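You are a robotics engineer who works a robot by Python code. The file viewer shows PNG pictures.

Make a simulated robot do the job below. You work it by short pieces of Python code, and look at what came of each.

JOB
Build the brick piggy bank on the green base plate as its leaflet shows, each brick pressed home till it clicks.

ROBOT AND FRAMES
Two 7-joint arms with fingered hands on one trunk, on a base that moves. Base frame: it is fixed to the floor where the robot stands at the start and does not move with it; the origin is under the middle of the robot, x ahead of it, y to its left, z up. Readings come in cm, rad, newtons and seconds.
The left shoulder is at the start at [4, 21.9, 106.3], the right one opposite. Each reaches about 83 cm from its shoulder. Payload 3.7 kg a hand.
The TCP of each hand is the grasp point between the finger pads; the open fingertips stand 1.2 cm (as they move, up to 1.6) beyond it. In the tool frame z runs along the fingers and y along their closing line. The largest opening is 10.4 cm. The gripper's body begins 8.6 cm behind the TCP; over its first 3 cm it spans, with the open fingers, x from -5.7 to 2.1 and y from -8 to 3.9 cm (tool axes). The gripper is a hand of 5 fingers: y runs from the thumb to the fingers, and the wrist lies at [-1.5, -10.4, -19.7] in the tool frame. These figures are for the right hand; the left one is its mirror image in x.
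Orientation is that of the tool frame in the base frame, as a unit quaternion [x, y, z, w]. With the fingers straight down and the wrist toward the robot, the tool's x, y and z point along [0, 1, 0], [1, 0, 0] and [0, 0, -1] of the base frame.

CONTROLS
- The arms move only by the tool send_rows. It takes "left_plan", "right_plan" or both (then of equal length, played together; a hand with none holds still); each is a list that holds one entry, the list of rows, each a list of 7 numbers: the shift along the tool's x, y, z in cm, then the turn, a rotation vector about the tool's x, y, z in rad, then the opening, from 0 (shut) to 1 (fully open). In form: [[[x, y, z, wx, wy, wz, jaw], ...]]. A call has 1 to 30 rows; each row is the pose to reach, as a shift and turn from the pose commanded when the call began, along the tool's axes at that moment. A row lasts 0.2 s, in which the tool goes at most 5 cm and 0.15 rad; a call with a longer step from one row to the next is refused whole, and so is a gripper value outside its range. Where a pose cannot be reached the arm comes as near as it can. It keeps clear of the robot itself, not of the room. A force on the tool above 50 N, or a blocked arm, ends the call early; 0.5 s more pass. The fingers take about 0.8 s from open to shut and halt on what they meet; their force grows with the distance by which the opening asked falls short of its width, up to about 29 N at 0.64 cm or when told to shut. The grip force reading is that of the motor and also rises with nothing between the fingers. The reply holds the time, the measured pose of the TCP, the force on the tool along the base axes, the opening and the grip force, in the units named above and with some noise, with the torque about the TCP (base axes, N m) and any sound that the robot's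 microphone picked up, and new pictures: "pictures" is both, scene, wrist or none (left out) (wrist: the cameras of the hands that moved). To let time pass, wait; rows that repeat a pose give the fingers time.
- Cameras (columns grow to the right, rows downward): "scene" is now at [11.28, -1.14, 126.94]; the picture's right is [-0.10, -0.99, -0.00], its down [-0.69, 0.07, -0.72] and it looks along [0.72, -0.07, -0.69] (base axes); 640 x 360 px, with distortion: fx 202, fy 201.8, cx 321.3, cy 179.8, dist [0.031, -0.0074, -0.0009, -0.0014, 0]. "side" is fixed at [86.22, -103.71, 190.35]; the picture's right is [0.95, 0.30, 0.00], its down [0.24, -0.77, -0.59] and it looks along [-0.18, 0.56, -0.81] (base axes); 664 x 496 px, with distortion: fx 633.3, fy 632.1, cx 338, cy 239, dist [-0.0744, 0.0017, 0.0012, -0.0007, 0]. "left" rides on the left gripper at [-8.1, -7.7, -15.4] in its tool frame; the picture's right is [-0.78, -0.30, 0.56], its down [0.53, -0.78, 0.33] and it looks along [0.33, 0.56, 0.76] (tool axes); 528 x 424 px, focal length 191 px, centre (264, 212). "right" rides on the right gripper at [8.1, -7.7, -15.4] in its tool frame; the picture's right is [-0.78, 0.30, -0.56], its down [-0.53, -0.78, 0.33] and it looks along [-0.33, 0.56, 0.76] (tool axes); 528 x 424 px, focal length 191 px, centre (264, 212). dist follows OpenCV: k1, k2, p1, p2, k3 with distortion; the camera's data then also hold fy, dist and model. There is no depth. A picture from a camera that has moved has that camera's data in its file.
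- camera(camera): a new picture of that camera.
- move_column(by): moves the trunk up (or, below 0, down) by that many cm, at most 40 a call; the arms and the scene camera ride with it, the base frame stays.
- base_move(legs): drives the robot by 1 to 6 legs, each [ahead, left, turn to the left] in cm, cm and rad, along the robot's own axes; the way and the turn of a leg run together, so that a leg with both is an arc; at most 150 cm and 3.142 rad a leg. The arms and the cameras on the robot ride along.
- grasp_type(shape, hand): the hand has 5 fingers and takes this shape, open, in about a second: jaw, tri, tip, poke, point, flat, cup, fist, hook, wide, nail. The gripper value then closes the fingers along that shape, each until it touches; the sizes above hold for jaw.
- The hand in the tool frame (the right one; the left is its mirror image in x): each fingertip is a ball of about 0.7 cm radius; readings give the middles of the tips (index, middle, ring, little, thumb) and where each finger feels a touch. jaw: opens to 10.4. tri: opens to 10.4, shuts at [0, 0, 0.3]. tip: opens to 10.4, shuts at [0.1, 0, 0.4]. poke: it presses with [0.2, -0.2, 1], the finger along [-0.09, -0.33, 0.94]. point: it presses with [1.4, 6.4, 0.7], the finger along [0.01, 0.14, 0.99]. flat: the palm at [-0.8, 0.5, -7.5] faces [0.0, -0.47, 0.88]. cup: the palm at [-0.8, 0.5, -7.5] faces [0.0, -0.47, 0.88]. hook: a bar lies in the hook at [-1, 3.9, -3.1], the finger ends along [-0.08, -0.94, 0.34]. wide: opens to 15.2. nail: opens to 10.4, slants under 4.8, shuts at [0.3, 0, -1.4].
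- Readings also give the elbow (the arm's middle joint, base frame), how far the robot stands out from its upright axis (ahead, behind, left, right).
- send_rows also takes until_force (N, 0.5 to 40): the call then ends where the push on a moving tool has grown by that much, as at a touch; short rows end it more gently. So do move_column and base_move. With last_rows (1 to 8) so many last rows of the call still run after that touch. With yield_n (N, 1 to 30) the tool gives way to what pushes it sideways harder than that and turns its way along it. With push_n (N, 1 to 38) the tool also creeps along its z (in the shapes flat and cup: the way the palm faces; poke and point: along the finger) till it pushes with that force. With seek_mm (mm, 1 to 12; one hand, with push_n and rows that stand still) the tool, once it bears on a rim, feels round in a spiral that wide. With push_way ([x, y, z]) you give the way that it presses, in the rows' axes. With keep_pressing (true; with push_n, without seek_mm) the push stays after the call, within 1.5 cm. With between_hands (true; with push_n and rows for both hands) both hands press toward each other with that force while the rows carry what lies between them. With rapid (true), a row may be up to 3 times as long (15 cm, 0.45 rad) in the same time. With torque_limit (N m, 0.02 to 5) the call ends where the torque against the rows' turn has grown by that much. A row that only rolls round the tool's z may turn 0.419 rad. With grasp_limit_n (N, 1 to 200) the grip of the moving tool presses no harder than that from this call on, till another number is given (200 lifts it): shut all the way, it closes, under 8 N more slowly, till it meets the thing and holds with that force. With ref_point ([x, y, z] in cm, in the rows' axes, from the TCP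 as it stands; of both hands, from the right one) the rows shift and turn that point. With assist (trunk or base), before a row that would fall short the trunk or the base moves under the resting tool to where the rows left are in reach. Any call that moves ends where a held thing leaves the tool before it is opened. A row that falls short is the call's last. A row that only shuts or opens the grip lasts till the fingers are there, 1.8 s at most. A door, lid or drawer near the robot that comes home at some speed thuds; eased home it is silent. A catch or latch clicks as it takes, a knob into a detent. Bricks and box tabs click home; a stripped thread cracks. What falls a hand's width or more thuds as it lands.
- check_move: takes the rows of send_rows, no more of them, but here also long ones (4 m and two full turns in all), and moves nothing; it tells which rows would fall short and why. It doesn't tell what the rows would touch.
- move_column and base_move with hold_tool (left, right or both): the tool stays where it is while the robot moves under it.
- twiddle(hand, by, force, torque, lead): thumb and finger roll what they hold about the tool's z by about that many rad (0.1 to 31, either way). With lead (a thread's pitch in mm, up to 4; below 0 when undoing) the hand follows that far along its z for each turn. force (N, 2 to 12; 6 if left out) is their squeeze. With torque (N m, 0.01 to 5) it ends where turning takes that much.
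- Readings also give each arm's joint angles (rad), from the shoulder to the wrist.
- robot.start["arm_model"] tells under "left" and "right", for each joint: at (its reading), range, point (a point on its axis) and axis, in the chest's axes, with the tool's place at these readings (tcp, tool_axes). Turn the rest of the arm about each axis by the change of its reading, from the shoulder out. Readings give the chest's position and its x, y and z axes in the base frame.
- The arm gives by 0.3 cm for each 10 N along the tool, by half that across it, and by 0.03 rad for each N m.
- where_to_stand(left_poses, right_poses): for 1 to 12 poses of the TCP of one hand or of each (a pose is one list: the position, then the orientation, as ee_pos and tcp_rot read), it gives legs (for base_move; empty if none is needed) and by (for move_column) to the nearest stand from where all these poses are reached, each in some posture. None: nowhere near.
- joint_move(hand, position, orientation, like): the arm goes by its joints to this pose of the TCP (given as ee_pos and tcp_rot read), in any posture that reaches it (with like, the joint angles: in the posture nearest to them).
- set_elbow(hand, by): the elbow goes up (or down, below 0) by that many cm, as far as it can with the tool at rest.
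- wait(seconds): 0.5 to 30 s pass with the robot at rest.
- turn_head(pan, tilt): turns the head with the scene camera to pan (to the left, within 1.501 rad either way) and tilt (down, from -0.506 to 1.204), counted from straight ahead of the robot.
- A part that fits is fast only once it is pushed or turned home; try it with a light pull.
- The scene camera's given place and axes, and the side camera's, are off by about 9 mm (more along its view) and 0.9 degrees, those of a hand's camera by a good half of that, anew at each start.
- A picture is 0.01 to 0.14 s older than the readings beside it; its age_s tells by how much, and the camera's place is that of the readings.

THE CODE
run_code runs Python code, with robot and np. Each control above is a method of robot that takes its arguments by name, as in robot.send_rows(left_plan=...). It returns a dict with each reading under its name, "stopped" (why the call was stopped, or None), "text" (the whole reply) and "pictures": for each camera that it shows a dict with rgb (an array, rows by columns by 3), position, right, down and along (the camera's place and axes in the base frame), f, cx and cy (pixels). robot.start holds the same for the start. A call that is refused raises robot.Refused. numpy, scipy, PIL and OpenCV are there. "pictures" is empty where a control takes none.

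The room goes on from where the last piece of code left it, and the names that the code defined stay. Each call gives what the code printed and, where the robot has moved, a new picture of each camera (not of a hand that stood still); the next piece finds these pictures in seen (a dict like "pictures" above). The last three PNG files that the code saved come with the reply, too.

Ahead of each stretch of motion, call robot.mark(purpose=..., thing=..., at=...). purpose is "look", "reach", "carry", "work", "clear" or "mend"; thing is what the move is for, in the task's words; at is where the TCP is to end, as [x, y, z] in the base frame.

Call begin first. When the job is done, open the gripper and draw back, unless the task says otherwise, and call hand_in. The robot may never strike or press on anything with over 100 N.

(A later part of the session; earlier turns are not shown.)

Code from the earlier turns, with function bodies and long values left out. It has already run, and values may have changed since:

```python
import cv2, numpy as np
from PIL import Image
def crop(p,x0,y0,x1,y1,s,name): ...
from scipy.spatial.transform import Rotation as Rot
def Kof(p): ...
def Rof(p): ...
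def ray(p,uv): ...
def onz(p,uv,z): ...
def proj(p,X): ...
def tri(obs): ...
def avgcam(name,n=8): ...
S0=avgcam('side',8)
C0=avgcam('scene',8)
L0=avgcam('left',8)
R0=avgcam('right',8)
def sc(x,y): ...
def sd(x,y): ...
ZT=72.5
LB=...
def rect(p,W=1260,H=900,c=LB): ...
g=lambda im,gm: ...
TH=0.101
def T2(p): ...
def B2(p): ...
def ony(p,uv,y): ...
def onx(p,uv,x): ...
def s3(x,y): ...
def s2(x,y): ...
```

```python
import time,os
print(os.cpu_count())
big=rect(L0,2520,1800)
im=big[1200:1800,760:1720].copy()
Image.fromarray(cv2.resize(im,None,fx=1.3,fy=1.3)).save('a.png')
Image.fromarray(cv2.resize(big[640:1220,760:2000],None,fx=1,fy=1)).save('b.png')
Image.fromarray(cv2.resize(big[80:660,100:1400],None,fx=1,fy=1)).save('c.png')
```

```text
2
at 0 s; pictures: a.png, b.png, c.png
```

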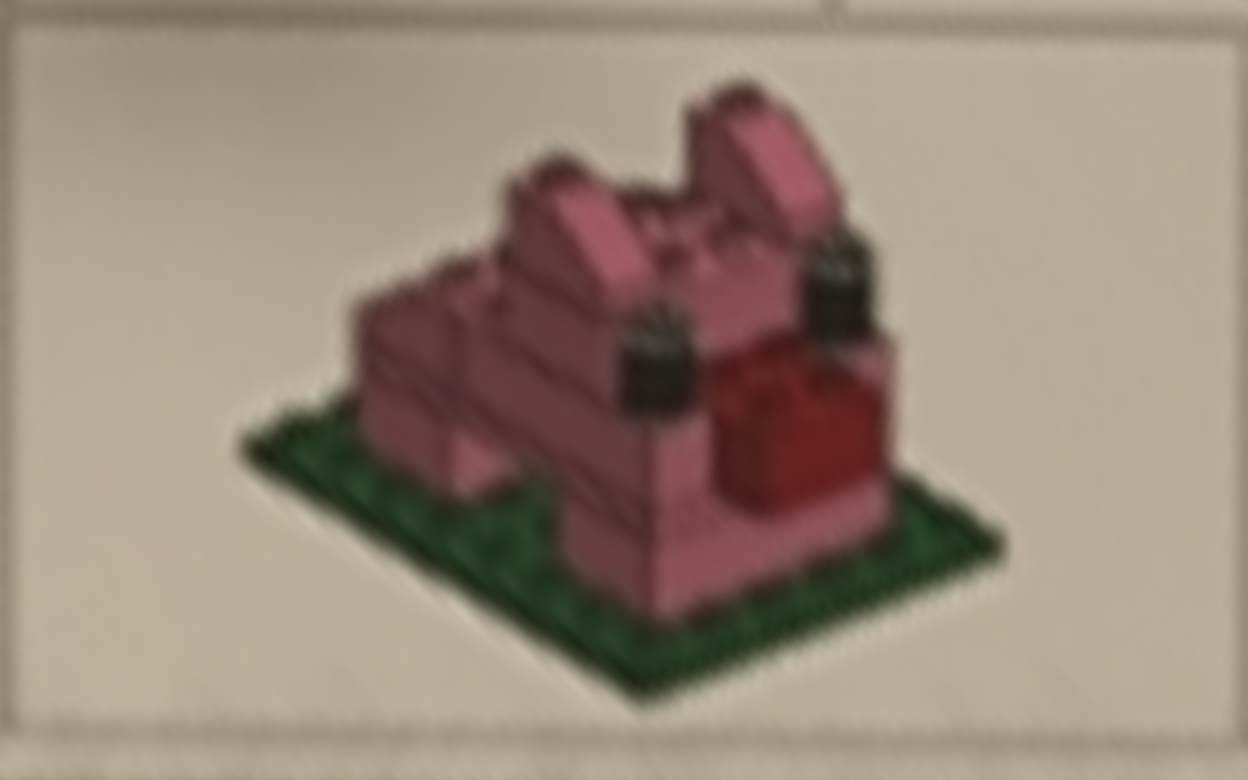

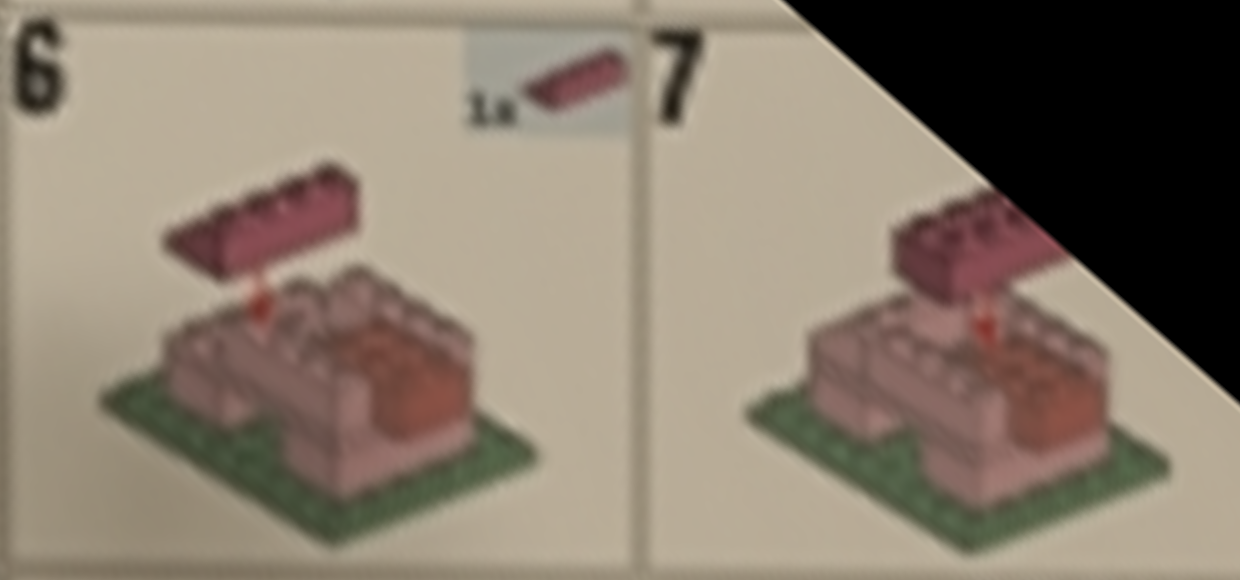

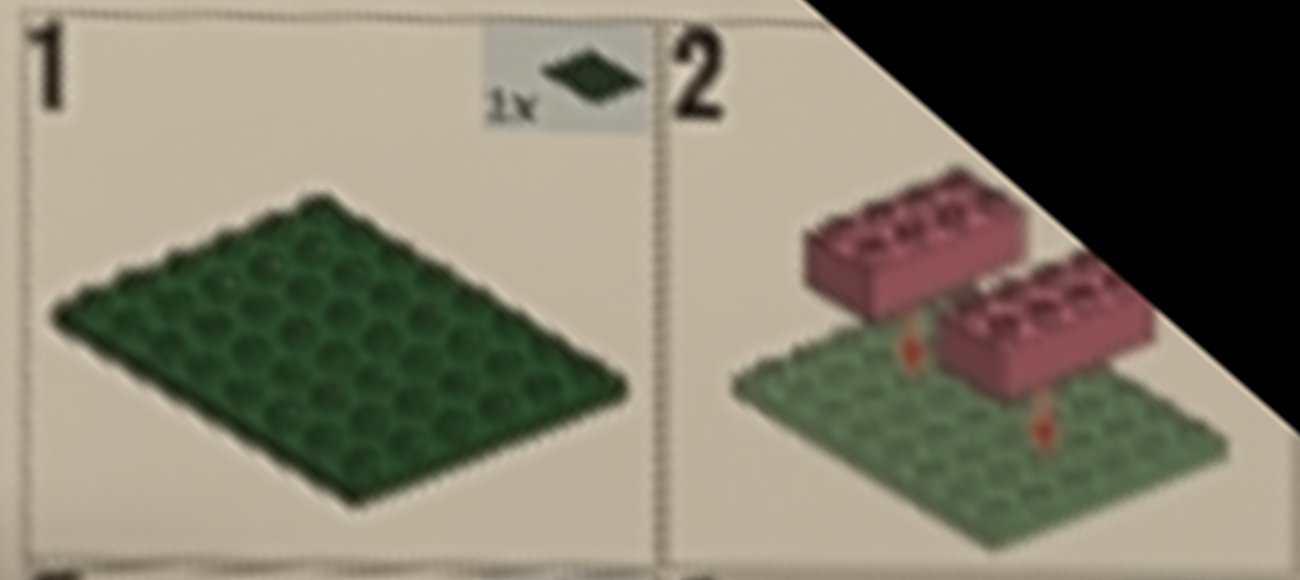

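```python
PI=1.6;HB=1.92;HP=0.64;HS=0.34;RS=0.48
def prism(poly,z0,z1):
    n=len(poly);F=[]
    F.append([(x,y,z1) for x,y in poly]);F.append([(x,y,z0) for x,y in poly[::-1]])
    for i in range(n):
        a=poly[i];b=poly[(i+1)%n]
        F.append([(a[0],a[1],z0),(b[0],b[1],z0),(b[0],b[1],z1),(a[0],a[1],z1)])
    return [np.array(f,float) for f in F]
def circ(x,y,r,n=12): return [(x+r*np.cos(2*np.pi*i/n),y+r*np.sin(2*np.pi*i/n)) for i in range(n)]
def part(nu,nv,h,kind='box',studs=True):
    # local frame: centre of footprint, z=0 bottom; slope falls toward +x
    a=nu*PI/2-0.01;b=nv*PI/2-0.01
    if kind=='box': F=prism([(-a,-b),(a,-b),(a,b),(-a,b)],0,h)
    elif kind=='round': F=prism(circ(0,0,0.78,16),0,h)
    else:
        pr=[(-a,0),(a,0),(a,0.35),(0,h),(-a,h)]
        F=[np.array([(x,-b,z) for x,z in pr],float),np.array([(x,b,z) for x,z in pr[::-1]],float)]
        for i in range(5):
            p=pr[i];q=pr[(i+1)%5]
            F.append(np.array([(p[0],-b,p[1]),(p[0],b,p[1]),(q[0],b,q[1]),(q[0],-b,q[1])],float))
    S=[]
    for i in range(nu if kind!='slope' else 1):
        for j in range(nv): S.append(((i-(nu-1)/2)*PI,(j-(nv-1)/2)*PI))
    G=[prism(circ(x,y,RS),h,h+HS) for x,y in S] if studs else []
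    return dict(body=F,studs=G,S=S,h=h,nu=nu,nv=nv,kind=kind)
PINK=(215,105,135);RED=(160,25,25);BLK=(35,35,35);GRN=(40,110,50)
# name: (nu,nv,h,kind,colour,u centre,v centre,z,yaw)  u,v in studs from plate centre, +u = snout
MODEL=dict(green=(8,6,HP,'box',GRN,0,0,-HP,0),legB=(2,4,HB,'box',PINK,-2,0,0,0),legF=(2,4,HB,'box',PINK,2,0,0,0),
 belly=(6,4,HP,'box',PINK,0,0,HB,0),snout=(3,2,HB,'box',RED,2.5,0,HB+HP,0),
 side1=(4,1,HB,'box',PINK,1,-1.5,HB+HP,0),side2=(4,1,HB,'box',PINK,1,1.5,HB+HP,0),
 rump=(2,4,HB,'slope',PINK,-2,0,HB+HP,np.pi),head=(2,4,HB,'box',PINK,1,0,2*HB+HP,0),
 eye1=(1,1,HB,'round',BLK,2.5,-1.5,2*HB+HP,0),eye2=(1,1,HB,'round',BLK,2.5,1.5,2*HB+HP,0),
 ear1=(2,1,HB,'slope',PINK,1,-1.5,3*HB+HP,0),ear2=(2,1,HB,'slope',PINK,1,1.5,3*HB+HP,0))
def Rz(a): return Rot.from_rotvec([0,0,a]).as_matrix()
def world_faces(pt,R,t,col):
    return [(f@R.T+t,col) for f in pt['body']+[f for g in pt['studs'] for f in g]]
def raster(faces,projf,W,H,bg=None,edges=True):
    # projf: Nx3 -> (uv, key) key larger = nearer, affine in the picture
    img=np.full((H,W,3),200,np.uint8) if bg is None else bg.copy(); zb=np.full((H,W),-1e9); idb=np.full((H,W),-1,np.int32)
    for k,(f,col) in enumerate(faces):
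        uv,d=projf(f)
        ar=np.sum(uv[:,0]*np.roll(uv[:,1],-1)-uv[:,1]*np.roll(uv[:,0],-1))
        if ar>=-1e-6: continue
        x0,y0=np.maximum(np.floor(uv.min(0)).astype(int),0);x1,y1=np.minimum(np.ceil(uv.max(0)).astype(int)+1,[W,H])
        if x1<=x0 or y1<=y0: continue
        m=np.zeros((y1-y0,x1-x0),np.uint8);cv2.fillConvexPoly(m,np.round((uv-[x0,y0])*16).astype(np.int32),1,shift=4)
        c=np.linalg.lstsq(np.c_[uv,np.ones(len(uv))],d,rcond=None)[0]
        dd=np.clip(c[0]*np.arange(x0,x1)[None]+c[1]*np.arange(y0,y1)[:,None]+c[2],d.min(),d.max())
        w=(m>0)&(dd>zb[y0:y1,x0:x1])
        n=np.cross(f[1]-f[0],f[2]-f[1]);n/=np.linalg.norm(n)
        sh=0.65+0.35*n@np.array([0.7,0.2,0.6])
        zb[y0:y1,x0:x1][w]=dd[w];img[y0:y1,x0:x1][w]=np.array(col)*sh;idb[y0:y1,x0:x1][w]=k
    return img,zb,idb
def model_faces(names,R=np.eye(3),t=np.zeros(3)):
    F=[]
    for n in names:
        nu,nv,h,kind,col,u,v,z,yaw=MODEL[n]
        F+=world_faces(part(nu,nv,h,kind),R@Rz(yaw),R@np.array([u*PI,v*PI,z])+t,col)
    return F
pic=cv2.resize(im,None,fx=1.3,fy=1.3)
A=np.array([[-6.4,-4.8,-.32,1],[6.4,-4.8,-.32,1],[6.4,4.8,-.32,1],[4.8,-3.2,4.48,1],[0.8,2.4,8.5,1]]);Bp=np.array([[243,450],[645,695],[1004,547],[652,422],[742,98]],float)
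Maff=np.linalg.lstsq(A,Bp,rcond=None)[0];print(A@Maff-Bp)
vd=np.cross(Maff[:3,0],Maff[:3,1]);vd*=np.sign(vd[2])/np.linalg.norm(vd)
r,_,_=raster(model_faces(MODEL),lambda f:(f@Maff[:3]+Maff[3],f@vd),pic.shape[1],pic.shape[0])
Image.fromarray(np.hstack([pic[:,200:1050],r[:,200:1050]])).save('a.png')
```

```text
[[ 0.25  0.65]
 [-1.82 -4.63]
 [ 0.54  1.38]
 [ 2.25  5.71]
 [-1.23 -3.11]]
at 0 s; pictures: a.png
```

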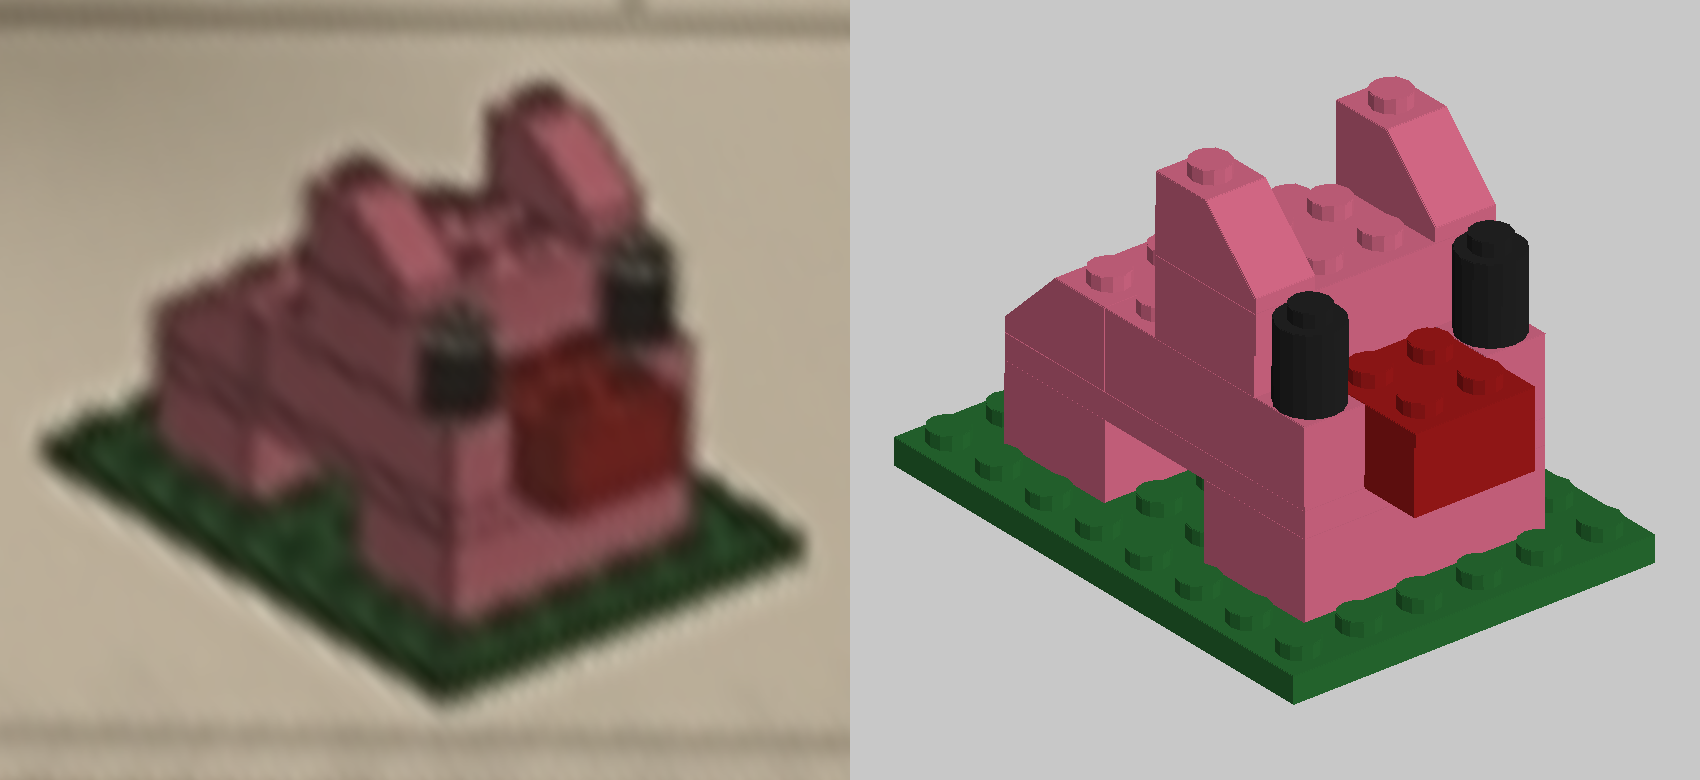

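```python
from scipy.optimize import least_squares,minimize
AM=robot.start['arm_model']
def rodr(a,t):
    K=np.array([[0,-a[2],a[1]],[a[2],0,-a[0]],[-a[1],a[0],0]]);return np.eye(3)+np.sin(t)*K+(1-np.cos(t))*K@K
ARM={}
for h in AM:
    m=AM[h];ax=np.array(m['axis']);ax/=np.linalg.norm(ax,axis=1)[:,None]
    ARM[h]=dict(at=np.array(m['at']),rng=np.array(m['range']),pt=np.array(m['point']),ax=ax,tcp=np.array(m['tcp']),R=Rot.from_matrix(np.array(m['tool_axes']).T).as_matrix())
def fk(h,q,ch=(np.zeros(3),np.eye(3))):
    m=ARM[h];R=ch[1].copy();t=np.array(ch[0],float);pts=[];axs=[]
    for i in range(7):
        p=R@m['pt'][i]+t;a=R@m['ax'][i];pts.append(p);axs.append(a)
        Q=rodr(a,q[i]-m['at'][i]);R=Q@R;t=Q@(t-p)+p
    return R@m['tcp']+t,R@m['R'],np.array(pts),np.array(axs)
def jac(p,pts,axs): return np.vstack([np.cross(axs,p-pts).T,axs.T*20])
def ik(h,p,R,q0,ch,it=60,tol=1e-2):
    q=np.array(q0,float);m=ARM[h]
    for k in range(it):
        pp,RR,pts,axs=fk(h,q,ch);e=np.r_[p-pp,20*Rot.from_matrix(R@RR.T).as_rotvec()]
        if np.linalg.norm(e)<tol: break
        J=jac(pp,pts,axs);dq=J.T@np.linalg.solve(J@J.T+0.5*np.eye(6),e);s=np.abs(dq).max()
        q=np.clip(q+dq*min(1,0.3/s),m['rng'][:,0],m['rng'][:,1])
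    return q,np.linalg.norm(e)
def chest_of(r): return (np.array(r['chest position']),Rot.from_matrix(np.array(r['chest axes']).T).as_matrix())
st=robot.start
for h in ('left','right'):
    p,R,pts,axs=fk(h,st[h+'_joint angles'],chest_of(st));print(h,p,st[h+'_ee_pos'],pts[3],st[h+'_elbow'],pts[5])
    print('tool-frame: wrist',R.T@(pts[5]-p),'j7 axis',R.T@axs[6],'j6 axis',R.T@axs[5])
# part poses from the side camera (stud tops)
ov=cv2.resize(S0['rgb'],None,fx=8,fy=8,interpolation=cv2.INTER_CUBIC)
def zoom(p,c,r,s):
    u,v=proj(p,c)[0];x0=int(round(u))-r;y0=int(round(v))-r
    M=np.array([[s,0,-x0*s+(s-1)/2],[0,s,-y0*s+(s-1)/2]],float)
    return cv2.warpAffine(p['rgb'],M,(2*r*s,2*r*s),flags=cv2.INTER_CUBIC),M
def ortho(p,c,z,half,ppc=40):
    g=np.arange(-half,half,1/ppc)+.5/ppc
    a,b=np.meshgrid(-g,-g,indexing='ij')  # rows: -x , cols: -y
    X=np.stack([c[0]+a,c[1]+b,np.full_like(a,z)],-1)
    uv=proj(p,X.reshape(-1,3)).reshape(len(g),len(g),2).astype(np.float32)
    return cv2.remap(p['rgb'],uv[...,0],uv[...,1],cv2.INTER_CUBIC)
PL={'A':(89.41,13.,74.4),'B':(92.92,4.52,74.4),'belly':(94.86,-8.37,73.1),'black2':(97.68,-23.19,74.4),'b14':(99.27,-33.86,74.4),'red':(52.88,-13.7,74.4),'ear1':(61.24,-12.36,74.4),'ear2':(52.35,-44.7,74.4),'black1':(70.15,-52.69,74.4),'slope':(78.02,-55.76,74.4),'C':(63.61,-62.01,74.4),'a14':(55.01,-61.19,74.4)}
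t=[cv2.putText(ortho(S0,c,c[2],6.5,26),k,(5,25),0,0.8,(255,255,255),2) for k,c in PL.items()]
Image.fromarray(np.vstack([np.hstack(t[i*4:i*4+4]) for i in range(3)])).save('a.png')
```

```text
left [58.76  4.43 97.93] [58.82, 4.23, 97.88] [ 35.1   26.38 101.24] [34.86, 26.43, 101.26] [ 48.31   5.95 117.65]
tool-frame: wrist [  1.5  -10.44 -19.73] j7 axis [-0.  -0.6 -0.8] j6 axis [-0.68 -0.59  0.44]
right [ 36.82 -34.17 101.23] [36.84, -34.39, 100.91] [  0.8  -50.12 120.33] [0.91, -50.09, 120.2] [ 26.32 -35.64 120.92]
tool-frame: wrist [ -1.51 -10.45 -19.72] j7 axis [-0.   0.6  0.8] j6 axis [-0.77  0.51 -0.38]
at 0 s; pictures: a.png
```

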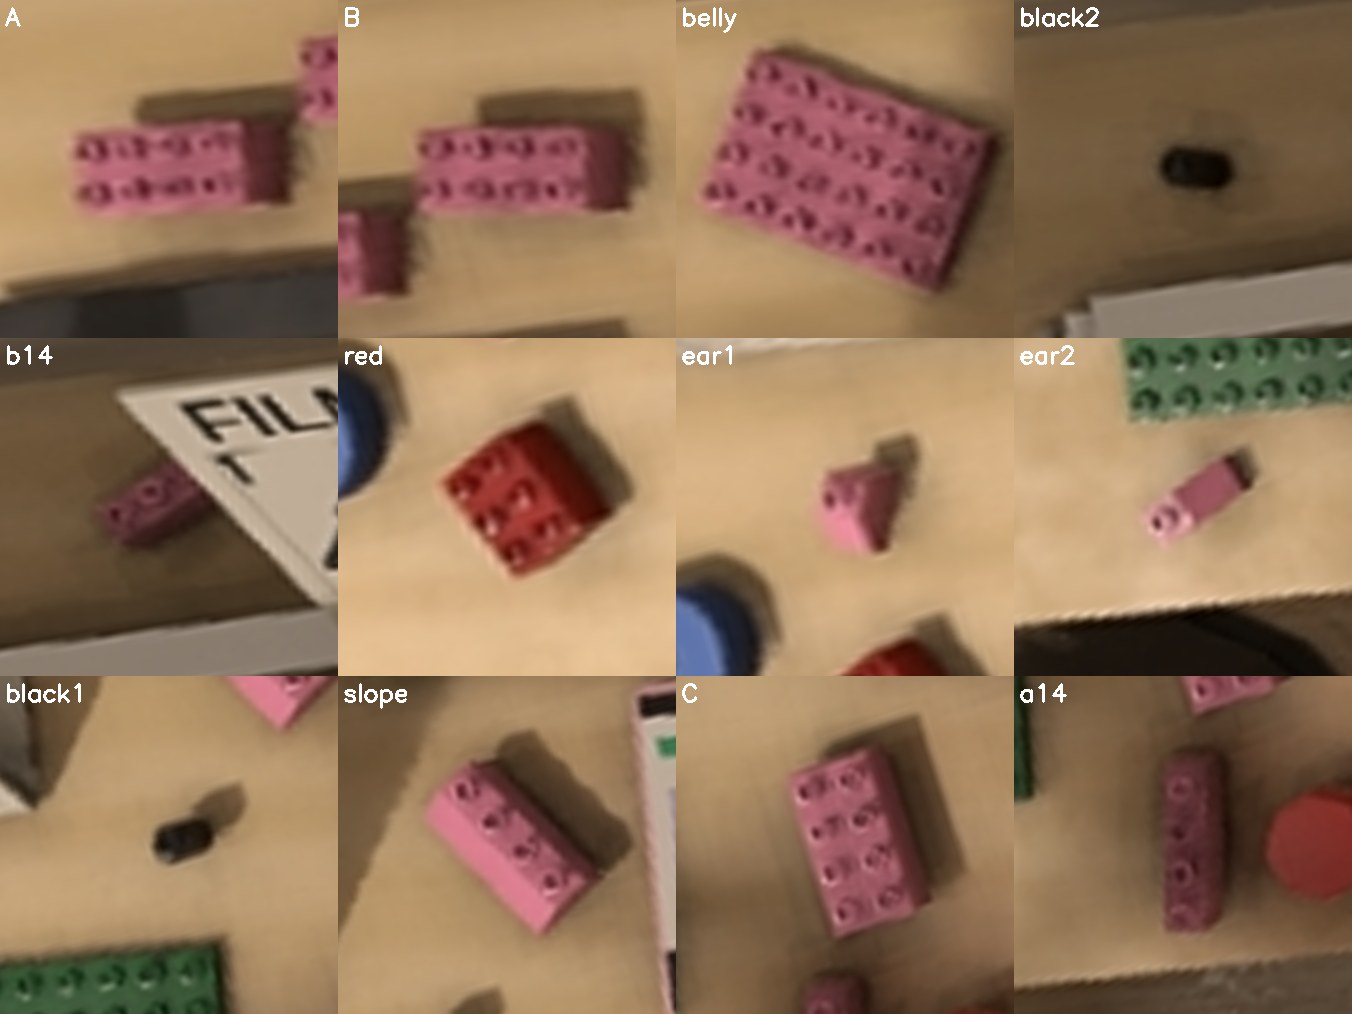

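```python
crop(g(L0['rgb'],0.8),0,140,240,424,4,'a.png')
crop(g(C0['rgb'],0.8),0,0,220,300,4,'b.png')
crop(g(S0['rgb'],0.8),440,0,600,200,6,'c.png')
```

```text
at 0 s; pictures: a.png, b.png, c.png
```

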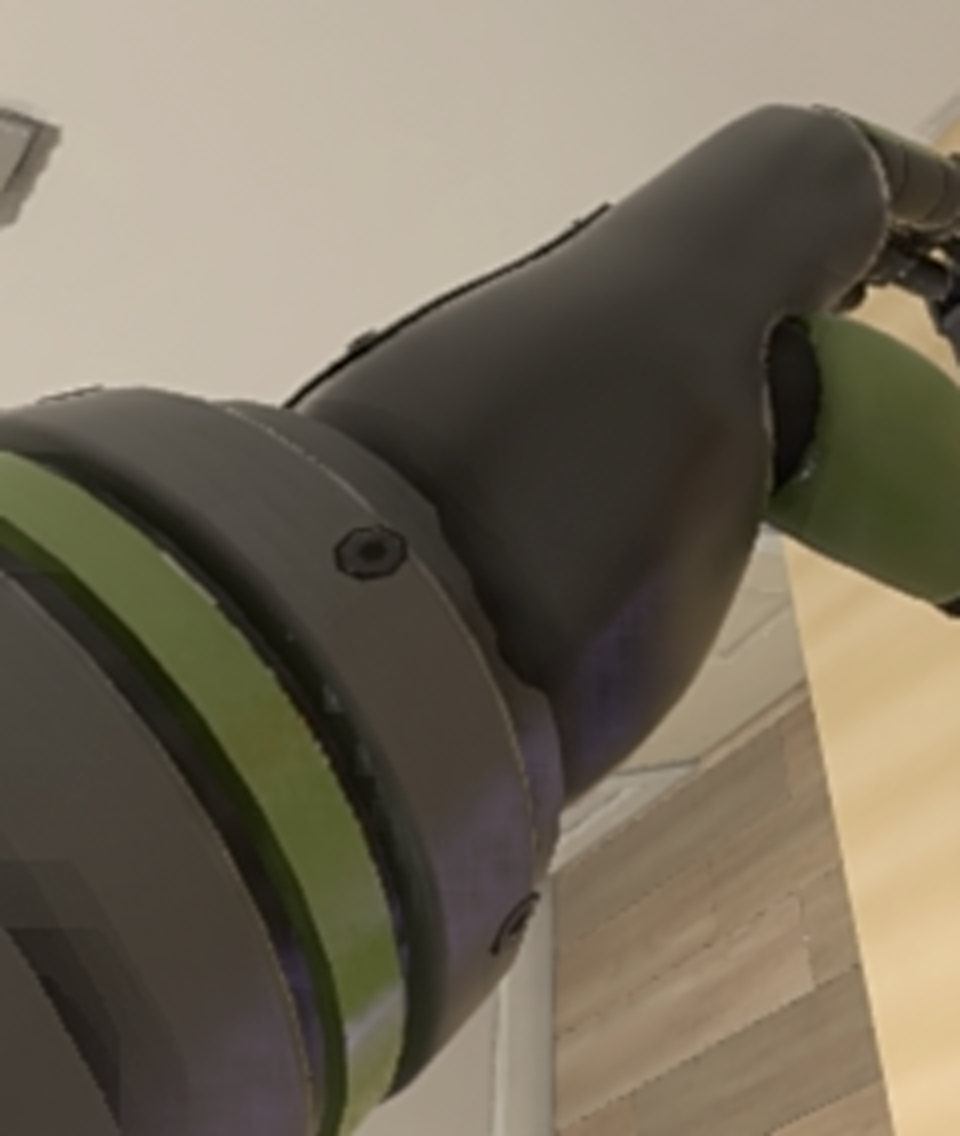

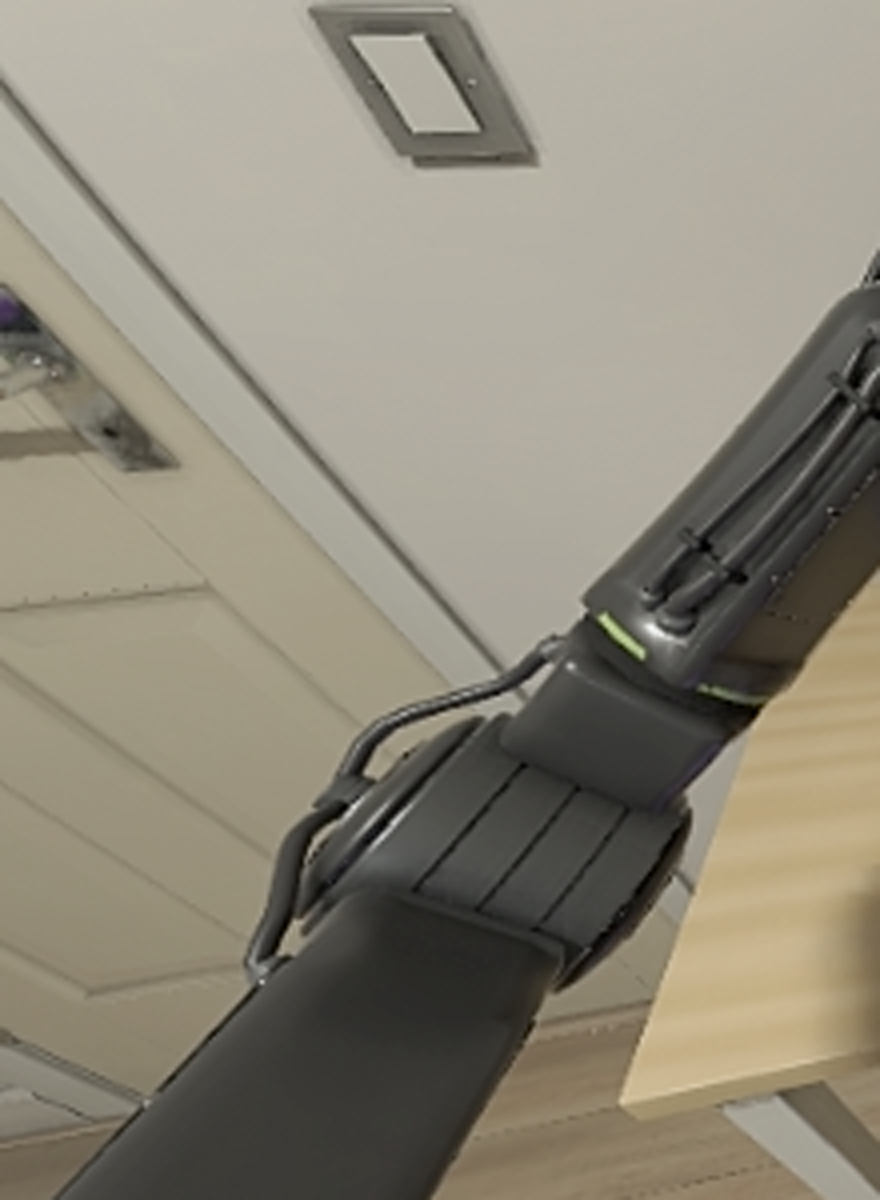

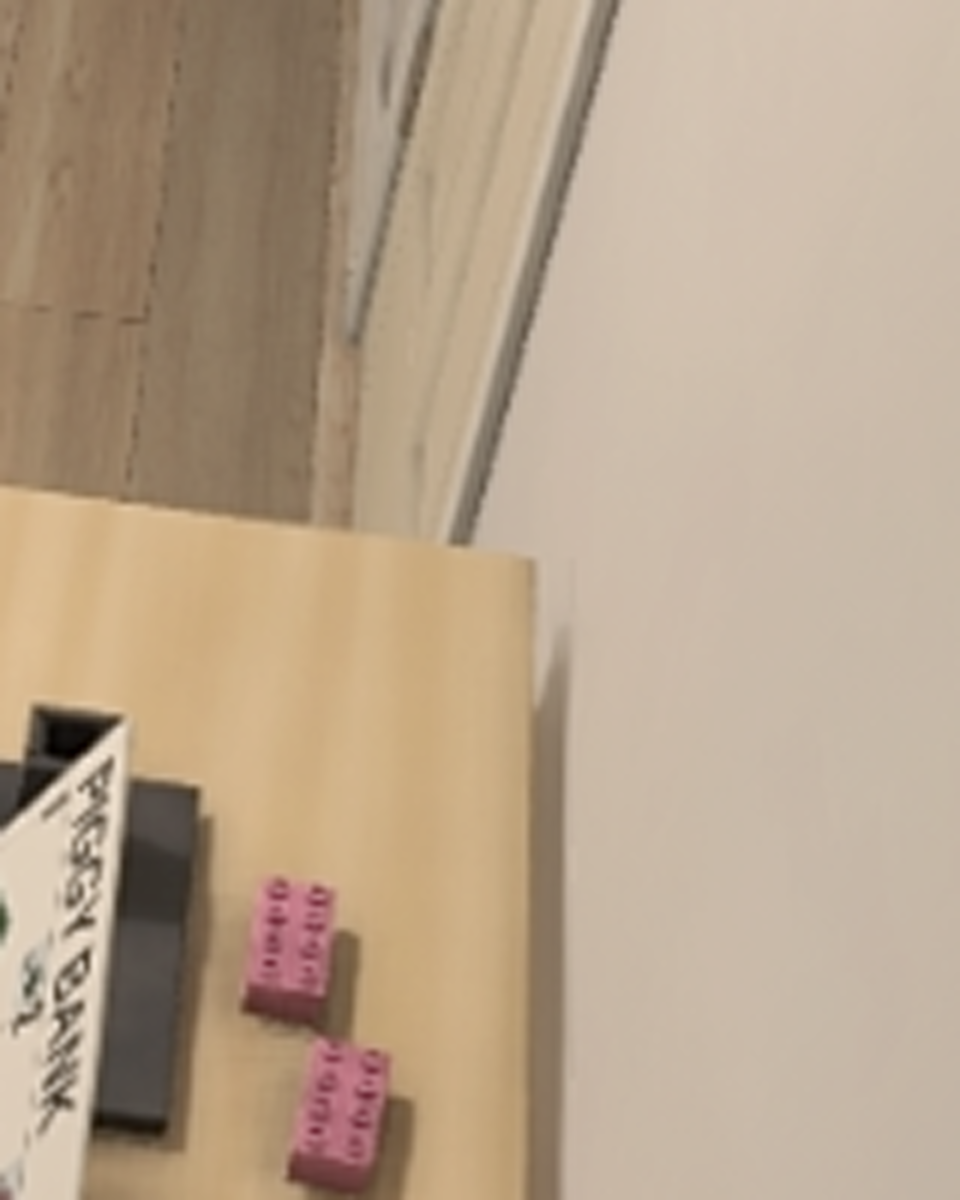

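```python
x=tri([(L0,(61/4-.4,140+131/4-.4)),(C0,(538/4-.4,163/4-.4))]);print('switch',T2(x[0]),x[1])
RT=Rz(TH)
def Rdown(psi,lean=0,pitch=0):
    y=np.array([np.cos(psi),np.sin(psi),0]);z=np.array([0,0,-1.]);R=np.c_[np.cross(y,z),y,z]
    return R@Rot.from_rotvec([0,lean,0]).as_matrix()@Rot.from_rotvec([pitch,0,0]).as_matrix()
def boxd(P,c,R,hs):
    q=np.abs((P-c)@R)-hs;return np.linalg.norm(np.maximum(q,0),axis=1)+np.minimum(q.max(1),0)
def sheet(b,t,y0,y1):
    b=np.array(b);t=np.array(t);d=t-b;L=np.linalg.norm(d);d/=L
    return (np.array([(b[0]+t[0])/2,(y0+y1)/2,(b[1]+t[1])/2]),np.array([[d[0],0,d[1]],[0,1,0],[-d[1],0,d[0]]]).T,np.array([L/2,abs(y1-y0)/2,0.3]))
OBS={'leaf':sheet((66.3,72.8),(81.5,99.7),-53.7,-10.6),'fs':sheet((79.6,72.8),(95,99.8),-100,-56.9),
     'foot':(np.array([76,-32.2,72.7]),np.eye(3),np.array([9.7,21.5,0.3])),
     'strut':sheet((84,72.8),(77.5,92),-49,-15),
     'post':(np.array([80.3,10,76]),np.eye(3),np.array([2,2,3.6])),
     'wall':(np.array([152.8,0,100]),np.eye(3),np.array([50,300,100.])),
     'table':(np.array([72,-50,69.5]),np.eye(3),np.array([28.7,83,3.])),
     'gray':(np.array([-7,-126,50]),np.eye(3),np.array([50,40,38.]))}
HANDS=np.array([[0.6,1.5,-7,1.8],[-1.5,1.5,-7,1.8],[-4,1.2,-7,1.8],[-4,2.3,-4,1.6],[-1.5,2.5,-4,1.6],[0.8,4,-4,1.4],[-0.5,-1.5,-10,2.7],[-3,-1.5,-10,2.7],[-1.5,-5,-12.5,3.5],[-1.5,-7.5,-15.7,3.8],[0,-5,-6,1.8],[8.1,-7.9,-15.9,2.4],[5,-8.5,-17,1.5]])
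def spheres(h,q,ch):
    p,R,pts,axs=fk(h,q,ch);S=[]
    for t in np.linspace(0.15,1,6): S.append(np.r_[pts[1]+(pts[3]-pts[1])*t,5.5 if t<1 else 6.5])
    for t in np.linspace(0.15,0.87,7): S.append(np.r_[pts[3]+(pts[5]-pts[3])*t,5.2 if t<0.6 else 4.7])
    S.append(np.r_[pts[5]+2*axs[5],4.2]);S.append(np.r_[pts[5]-2*axs[5],4.2])
    H=HANDS.copy()
    if h=='left': H[:,0]*=-1
    return np.vstack([S,np.c_[H[:,:3]@R.T+p,H[:,3]]])
def clear(h,q,ch,detail=False):
    S=spheres(h,q,ch);Pt=S[:,:3]@RT;d={}
    for k,o in OBS.items():
        v=boxd(Pt,*o)-S[:,3]
        if k in('table','foot'): v=v+np.r_[np.zeros(15),np.full(len(S)-15,3)]
        d[k]=(v.min(),v.argmin())
    Pc=(S[3:,:3]-ch[0])@ch[1]
    v=np.minimum(boxd(Pc,np.array([1.5,0,-6]),np.eye(3),np.array([10.5,13,12])),boxd(Pc,np.array([-3,0,-25]),np.eye(3),np.array([9,11,8])))
    v=np.minimum(v,np.linalg.norm(Pc-[4,0,19],axis=1)-10)-S[3:,3];d['self']=(v.min(),v.argmin()+3)
    if detail: return {k:(round(float(a),1),int(b)) for k,(a,b) in d.items() if a<8}
    return min(a for a,b in d.values())
def manifold(h,p,R,ch,n=14,seed=0):
    rs=np.random.RandomState(seed);m=ARM[h];out=[]
    for i in range(n):
        q0=rs.uniform(m['rng'][:,0]*.8,m['rng'][:,1]*.8);q,e=ik(h,p,R,q0,ch,it=40,tol=0.05)
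        if e<0.1: out.append(q)
    return out
def limm(h,q): m=ARM[h]['rng'];return np.minimum(q-m[:,0],m[:,1]-q).min()
def standch(X,Y,hd,dz): return (B2([X,Y,106.24+dz]),Rz(TH+np.radians(hd)))
D=np.radians
GC=np.array([60.8,-48.0,73.15])
POS={'b14':((100.4,-33.9,74.1),Rdown(D(-55),D(6))),'black2':((97.68,-23.19,74.1),Rdown(D(-72))),'belly':((94.86,-8.37,73.6),Rdown(D(-109),D(0))),
 'B':((92.9,4.5,74.1),Rdown(D(2))),'A':((89.4,13,74.1),Rdown(D(3.5))),'pl-84':(GC+[0,0,2],Rdown(D(-84))),'pl6':(GC+[0,0,2],Rdown(D(6))),'red':((52.9,-13.7,74.1),Rdown(D(-53))),'slope':((78,-55.8,74.1),Rdown(D(44))),'C':((63.6,-62,74.1),Rdown(D(-75)))}
print(Rdown(D(-55),D(6))@[1.5,-10.44,-19.73],Rdown(D(-55),0)@[1.5,-10.44,-19.73])
t0=time.time()
for stand in [(40,-25,-45,17),(44,-15,-30,17),(46,-22,-15,17),(38,-12,-50,17)]:
    ch=standch(*stand);print(stand)
    for k,(p,R) in POS.items():
        qs=manifold('left',np.array(p),R,ch,24)
        if not qs: print('  ',k,'none');continue
        b=max(qs,key=lambda q:min(clear('left',q,ch),20*limm('left',q)))
        print('  ',k,len(qs),b,clear('left',b,ch,True))
print(time.time()-t0)
```

```text
switch [105.33  41.92 113.73] [np.float64(1.1495897902009782), np.float64(1.149589790200985)]
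[-6.46  8.22 19.78] [-4.76  9.41 19.73]
(40, -25, -45, 17)
   b14 15 [ 1.03  0.8  -1.73  1.39 -2.63  0.53 -2.17] {'leaf': (2.7, 9), 'strut': (2.6, 26), 'wall': (0.5, 18), 'table': (7.1, 20)}
   black2 15 [ 0.67  1.1  -1.33  1.5   1.35 -0.34 -0.24] {'leaf': (3.1, 9), 'strut': (4.0, 26), 'wall': (2.0, 18), 'table': (7.0, 19)}
   belly 11 [ 0.3   1.25 -0.98  1.31  2.25 -0.82 -1.8 ] {'leaf': (7.9, 9), 'strut': (6.6, 20), 'wall': (-0.9, 14), 'table': (6.5, 18)}
   B 16 [ 2.71  1.61  2.36  1.88 -0.22 -0.76  2.38] {'leaf': (3.3, 14), 'strut': (3.8, 26), 'wall': (4.6, 20), 'table': (7.0, 19)}
   A 18 [ 0.07 -0.1   1.56  1.82  0.4  -1.28 -0.87] {'leaf': (3.9, 9), 'strut': (7.8, 8), 'post': (3.1, 25), 'wall': (7.2, 20), 'table': (7.0, 19), 'self': (3.2, 3)}
   pl-84 9 [ 0.13  0.1  -0.98  1.75  0.02 -1.11  0.24] {'leaf': (5.5, 5), 'strut': (7.7, 5), 'self': (4.3, 7)}
   pl6 4 [ 0.88 -0.26 -1.91  1.3   0.59 -1.85  2.55] {'leaf': (7.3, 20), 'self': (1.9, 3)}
   red 3 [ 2.52  2.34  1.92  2.19 -1.05 -1.11  1.44] {'table': (7.0, 18), 'self': (-2.4, 27)}
   slope none
   C 7 [ 1.06 -0.18 -1.97  1.1  -2.62  0.78 -1.87] {'leaf': (5.7, 5), 'table': (7.0, 18), 'self': (4.7, 3)}
(44, -15, -30, 17)
   b14 13 [ 1.22  0.06 -2.12  0.83 -2.16  0.4  -2.3 ] {'leaf': (1.2, 9), 'strut': (2.6, 26), 'wall': (0.5, 18), 'table': (7.1, 20)}
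   black2 12 [ 1.42  0.32 -2.47  1.21 -0.39 -0.01  2.21] {'leaf': (5.3, 26), 'strut': (4.0, 26), 'wall': (2.0, 18), 'table': (7.0, 19)}
   belly 11 [ 0.36  0.04  0.31  1.25  0.57 -1.73 -1.73] {'leaf': (0.9, 8), 'strut': (5.6, 8), 'wall': (-1.1, 14), 'table': (6.5, 19), 'self': (4.9, 3)}
   B 12 [ 0.09  1.   -0.82  1.92  0.05 -1.1   1.51] {'leaf': (4.1, 13), 'strut': (3.8, 26), 'wall': (4.6, 20), 'table': (7.0, 19)}
   A 10 [-0.06  1.27 -0.9   1.99 -0.06 -0.93  1.82] {'leaf': (6.0, 26), 'post': (3.1, 25), 'wall': (7.2, 20), 'table': (7.0, 19)}
   pl-84 6 [ 0.91 -0.35 -1.91  1.13 -2.64  0.78 -2.23] {'leaf': (4.2, 5), 'strut': (7.5, 5), 'self': (1.4, 3)}
   pl6 none
   red 5 [-1.    0.07 -0.64  2.11 -0.64 -0.61  0.18] {'table': (7.0, 18), 'self': (-7.6, 13)}
   slope none
   C none
(46, -22, -15, 17)
   b14 11 [ 1.16 -0.04 -2.02  0.89 -2.21  0.44 -2.49] {'leaf': (0.3, 9), 'strut': (2.6, 26), 'wall': (0.5, 18), 'table': (7.1, 20), 'self': (7.5, 3)}
   black2 13 [ 1.39  0.19 -2.42  1.19 -0.42  0.08  2.1 ] {'leaf': (4.8, 9), 'strut': (4.0, 26), 'wall': (2.0, 18), 'table': (7.0, 18)}
   belly 11 [ 0.43  0.02  0.11  1.14  0.6  -1.74 -1.8 ] {'leaf': (-0.5, 7), 'strut': (4.3, 7), 'wall': (-0.9, 14), 'table': (6.5, 19), 'self': (4.4, 3)}
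   B 13 [ 1.24  0.92 -2.26  1.85  0.09 -0.91  2.06] {'leaf': (3.8, 14), 'strut': (3.8, 26), 'wall': (4.6, 20), 'table': (7.0, 18)}
   A 10 [-0.28  0.92 -0.31  1.89  0.19 -0.83  0.97] {'leaf': (6.0, 26), 'post': (3.1, 25), 'wall': (7.2, 20), 'table': (7.0, 18)}
   pl-84 4 [ 0.84 -0.37 -2.02  1.33 -2.71  0.84 -2.26] {'leaf': (3.0, 5), 'strut': (5.9, 5), 'self': (0.2, 3)}
   pl6 none
   red 6 [-0.18  0.72 -1.6   2.19 -0.74 -1.08  1.01] {'table': (7.0, 18), 'self': (-3.4, 24)}
   slope none
   C none
(38, -12, -50, 17)
   b14 15 [ 1.22  0.48 -2.04  0.94 -2.26  0.39 -2.19] {'leaf': (1.7, 9), 'strut': (2.6, 26), 'wall': (0.5, 18), 'table': (7.1, 20)}
   black2 14 [ 0.69  0.84 -1.14  1.25  1.23 -0.51 -0.19] {'leaf': (2.2, 8), 'strut': (4.0, 26), 'wall': (2.0, 18), 'table': (7.0, 19)}
   belly 12 [ 0.29  0.23  0.64  1.23  0.64 -1.73 -1.74] {'leaf': (0.6, 8), 'strut': (5.2, 7), 'wall': (-1.0, 14), 'table': (6.5, 19)}
   B 13 [-0.11  1.33 -0.82  1.9   0.07 -0.98  2.01] {'leaf': (3.9, 14), 'strut': (3.8, 26), 'wall': (4.6, 20), 'table': (7.0, 19)}
   A 15 [-0.29  1.52 -0.95  1.95 -0.18 -0.89  2.44] {'leaf': (6.0, 26), 'post': (3.1, 25), 'wall': (7.2, 20), 'table': (7.0, 19)}
   pl-84 12 [ 1.3  -0.11 -2.25  1.29  0.56 -0.62  1.52] {'leaf': (7.4, 18), 'self': (7.4, 3)}
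   pl6 none
   red 6 [-1.09 -0.31 -0.31  2.16  2.76  0.49  3.  ] {'table': (7.0, 19), 'self': (-6.5, 12)}
   slope none
   C none
24.437241792678833
at 0 s; pictures: none, as the robot has not moved
```

```python
from scipy.ndimage import map_coordinates
SPEC=dict(green=(8,6,HP,'box',GRN),A=(2,4,HB,'box',PINK),B=(2,4,HB,'box',PINK),C=(2,4,HB,'box',PINK),belly=(6,4,HP,'box',PINK),red=(3,2,HB,'box',RED),a14=(4,1,HB,'box',PINK),b14=(4,1,HB,'box',PINK),slope=(2,4,HB,'slope',PINK),ear1=(2,1,HB,'slope',PINK),ear2=(2,1,HB,'slope',PINK),black1=(1,1,HB,'round',BLK),black2=(1,1,HB,'round',BLK))
PT={k:part(*v[:4]) for k,v in SPEC.items()}
OBJ=dict(green=[60.8,-48.0,D(-84.3)],A=[89.41,13.1,D(3.5)],B=[92.92,4.6,D(2)],C=[63.61,-62.01,D(-75)],belly=[94.86,-8.37,D(-109)],red=[52.88,-13.7,D(37)],a14=[55.01,-61.2,D(0)],b14=[100.4,-33.9,D(-55)],slope=[78.3,-55.7,D(134)],ear1=[60.9,-12.5,D(-165)],ear2=[52.5,-45.,D(-56)],black1=[70.1,-52.4,0],black2=[97.7,-22.9,0])
CAL={k:np.zeros(6) for k in ('left','right','side','scene')}
def ccam(p,cal=None):
    c=CAL[p['name']] if cal is None else cal
    R=Rof(p);Rn=Rot.from_rotvec(c[3:]).as_matrix()@R
    q=dict(p);q['position']=np.array(p['position'])+R.T@c[:3];q['right'],q['down'],q['along']=Rn;return q
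def fproj(p,X):
    Xc=(X-p['position'])@np.array([p['right'],p['down'],p['along']]).T;x=Xc[:,0]/Xc[:,2];y=Xc[:,1]/Xc[:,2]
    if 'dist' in p:
        k1,k2,p1,p2,k3=p['dist'];r2=x*x+y*y;s=1+k1*r2+k2*r2**2+k3*r2**3
        x,y=x*s+2*p1*x*y+p2*(r2+2*x*x),y*s+p1*(r2+2*y*y)+2*p2*x*y
    return np.c_[p['f']*x+p['cx']+PO,p.get('fy',p['f'])*y+p['cy']+PO],Xc[:,2]
PO=-0.5
def edges_of(pt):
    E={}
    for f in pt['body']:
        n=np.cross(f[1]-f[0],f[2]-f[1]);n/=np.linalg.norm(n)
        for i in range(len(f)):
            a,b=f[i],f[(i+1)%len(f)];key=tuple(sorted([tuple(np.round(a,3)+0.),tuple(np.round(b,3)+0.)]))
            E.setdefault(key,[a,b,[]])[2].append(n)
    return list(E.values())
def samples(q,name,R,t,others=(),step=1.5):
    # visible edge points (object frame), tangent, silhouette flag
    pt=PT[name];faces=world_faces(pt,R,t,PINK);nb=len(pt['body']);nown=len(faces)
    for n2,R2,t2 in others: faces+=world_faces(PT[n2],R2,t2,PINK)
    uv,dz=fproj(q,np.vstack([f for f,c in faces[:nown]]))
    if dz.min()<2: return None
    H,W=q['rgb'].shape[:2];lo=np.maximum(np.floor(uv.min(0))-4,0);hi=np.minimum(np.ceil(uv.max(0))+4,[W,H])
    if (hi-lo).min()<6: return None
    s=4
    def pf(f):
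        u,d=fproj(q,f);return (u-lo)*s,1/d
    _,zb,idb=raster(faces,pf,int((hi-lo)[0]*s)+1,int((hi-lo)[1]*s)+1)
    co=R.T@(q['position']-t);out=[]
    for a,b,ns in edges_of(pt):
        fr=[n@(co-a)/np.linalg.norm(co-a) for n in ns];k=sum(f>0 for f in fr)
        if k==0 or (k==2 and ns[0]@ns[1]>0.8): continue
        u2,_=fproj(q,np.array([a,b])@R.T+t);L=np.linalg.norm(u2[1]-u2[0])
        if L<0.5: continue
        m=max(1,int(L/step));tt=(np.arange(m)+.5)/m
        if pt['kind']!='round': tt=tt[(tt*L>1.2)&((1-tt)*L>1.2)]
        if len(tt)==0: continue
        Pn=a+(b-a)*tt[:,None];u,d=fproj(q,Pn@R.T+t);tg=(u2[1]-u2[0])/L;nr=np.array([tg[1],-tg[0]])
        cen=fproj(q,(t+R@[0,0,pt['h']*.4])[None])[0][0]
        if nr@(u[0]-cen)<0: nr=-nr
        for X,uu,dd in zip(Pn,u,d):
            if not(lo[0]+3<=uu[0]<hi[0]-3 and lo[1]+3<=uu[1]<hi[1]-3): continue
            ij=np.round((uu-lo+np.array([-1,-.4,.4,1])[:,None]*nr)*s).astype(int);ids=idb[ij[:,1],ij[:,0]];zz=zb[ij[:,1],ij[:,0]]
            if not(0<=ids[1]<nb): continue
            if k==1 and (0<=ids[2]<nown or 0<=ids[3]<nown or (ids[2]>=nown and 1/zz[2]<dd-0.4)): continue
            if k==2 and not(0<=ids[2]<nb and 0<=ids[0]<nb and 0<=ids[3]<nb): continue
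            out.append((X,uu,nr,k==1))
    return out
def objcol(name,c):
    r,g_,b=c/ max(c.sum(),1);k=SPEC[name][4]
    if k==PINK: return r>0.38 and b>g_*0.88 and g_>0.15 and r-g_>0.11
    if k==RED: return r>0.5
    if k==GRN: return g_>0.38 and g_>r*1.15
    return c.sum()<200
def handcol(c):
    s=c.sum();r,g_,b=c/max(s,1)
    return (s<300 and abs(r-g_)<0.06 and abs(g_-b)<0.08) or (g_>r*0.98 and r>b*1.3 and r>0.3)
def measure(q,name,R,t,others=(),rng=3.,crease=True,mask=None):
    sm=samples(q,name,R,t,others)
    if not sm: return []
    im=q['rgb'].astype(np.float32);out=[];ss=np.arange(-rng-3,rng+3.01,0.25);w=2.2 if q['name']=='right' else 1.5
    for X,uu,nr,sil in sm:
        if not sil and not crease: continue
        if mask is not None and mask[int(uu[1]+.5),int(uu[0]+.5)]: continue
        tg=np.array([-nr[1],nr[0]]);pp=uu+ss[:,None,None]*nr+np.array([-.6,0,.6])[None,:,None]*tg
        pr=cv2.remap(im,pp[...,0].astype(np.float32),pp[...,1].astype(np.float32),cv2.INTER_CUBIC,borderMode=cv2.BORDER_REPLICATE).mean(1)
        k=int(w*4);best=None
        gr=np.zeros_like(pr);gr[3:-3]=pr[:-6]-pr[6:]
        for i in range(12,len(ss)-12):
            fg=pr[i-k];bg=pr[i+k]
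            if not objcol(name,fg): continue
            if sil:
                if SPEC[name][4]!=BLK and handcol(bg): continue
                bn=bg/np.linalg.norm(bg);d=fg-(fg@bn)*bn
                if np.linalg.norm(d)<12:
                    d=fg-bg
                    if SPEC[name][4]!=BLK and not objcol(name,bg): continue
            else:
                if not objcol(name,bg): continue
                d=fg-bg
            if np.linalg.norm(d)<10: continue
            d=d/np.linalg.norm(d);v=gr[i-1:i+2]@d
            if v[1]>=v[0] and v[1]>v[2] and v[1]>5:
                sc_=v[1]*np.exp(-.5*(ss[i]/(rng*.8))**2)
                if best is None or sc_>best[0]: best=(sc_,ss[i]+.25*.5*(v[0]-v[2])/(v[0]-2*v[1]+v[2]))
        if best: out.append(np.r_[X,uu+best[1]*nr,nr,1. if sil else .6])
    return np.array(out)
def eres(q,M,R,t):
    u,_=fproj(q,M[:,:3]@R.T+t);return ((u-M[:,3:5])*M[:,5:7]).sum(1)*M[:,7]
def otab(name,o=None,zt=None):
    o=OBJ[name] if o is None else o;return Rz(o[2]),np.array([o[0],o[1],ZT if zt is None else zt])
def overlay(q,items,c,r,s,Ms=()):
    u,_=fproj(q,np.array([c],float));x0=int(round(u[0,0]))-r;y0=int(round(u[0,1]))-r
    M=np.array([[s,0,-x0*s+(s-1)/2],[0,s,-y0*s+(s-1)/2]],float)
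    im=cv2.warpAffine(g(q['rgb'],0.8),M,(2*r*s,2*r*s),flags=cv2.INTER_CUBIC);f=lambda u:np.round((u@M[:,:2].T+M[:,2])*8).astype(np.int32)
    for name,R,t in items:
        co=R.T@(q['position']-t)
        for a,b,ns in edges_of(PT[name]):
            k=sum(n@(co-a)>0 for n in ns)
            if k==0 or (k==2 and ns[0]@ns[1]>0.8): continue
            u,d=fproj(q,np.array([a,b])@R.T+t)
            if d.min()>1: u=f(u);cv2.line(im,tuple(map(int,u[0])),tuple(map(int,u[1])),(0,255,255),1,cv2.LINE_AA,3)
        u,d=fproj(q,np.array([(x,y,PT[name]['h']+HS) for x,y in PT[name]['S']])@R.T+t)
        for v in f(u): cv2.circle(im,tuple(map(int,v)),12,(255,255,0),-1,cv2.LINE_AA,3)
    for m in Ms:
        if len(m):
            for v in f(m[:,3:5]): cv2.circle(im,tuple(map(int,v)),12,(0,0,255),-1,cv2.LINE_AA,3)
    return im
def save(im,n): Image.fromarray(im).save(n)
for p,n in ((S0,'side'),(C0,'scene'),(L0,'left'),(R0,'right')): p['name']=n
al=[(k,)+otab(k) for k in OBJ]
save(overlay(ccam(L0),al,(65,-8,73),130,4),'a.png');save(overlay(ccam(R0),al,(60,-25,73),130,4),'b.png');save(overlay(ccam(S0),al,(72,-30,73),170,4),'c.png')
ps=[robot.camera(camera='left') for i in range(5)]
print([p['pictures']['left']['position'] for p in ps],[p['pictures']['left']['along'] *100 for p in ps]);print(ps[0].keys(),ps[0]['text'])
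```

```text
[array([ 51.09,  -3.79, 113.29]), array([ 51.09,  -3.79, 113.29]), array([ 51.09,  -3.79, 113.29]), array([ 51.09,  -3.79, 113.29]), array([ 51.09,  -3.79, 113.29])] [array([ 55.45,  33.33, -76.25]), array([ 55.45,  33.33, -76.25]), array([ 55.45,  33.33, -76.25]), array([ 55.45,  33.33, -76.25]), array([ 55.45,  33.33, -76.25])]
dict_keys(['stopped', 'text', 'taken', 'pictures']) taken
at 0 s; pictures: a.png, b.png, c.png
```

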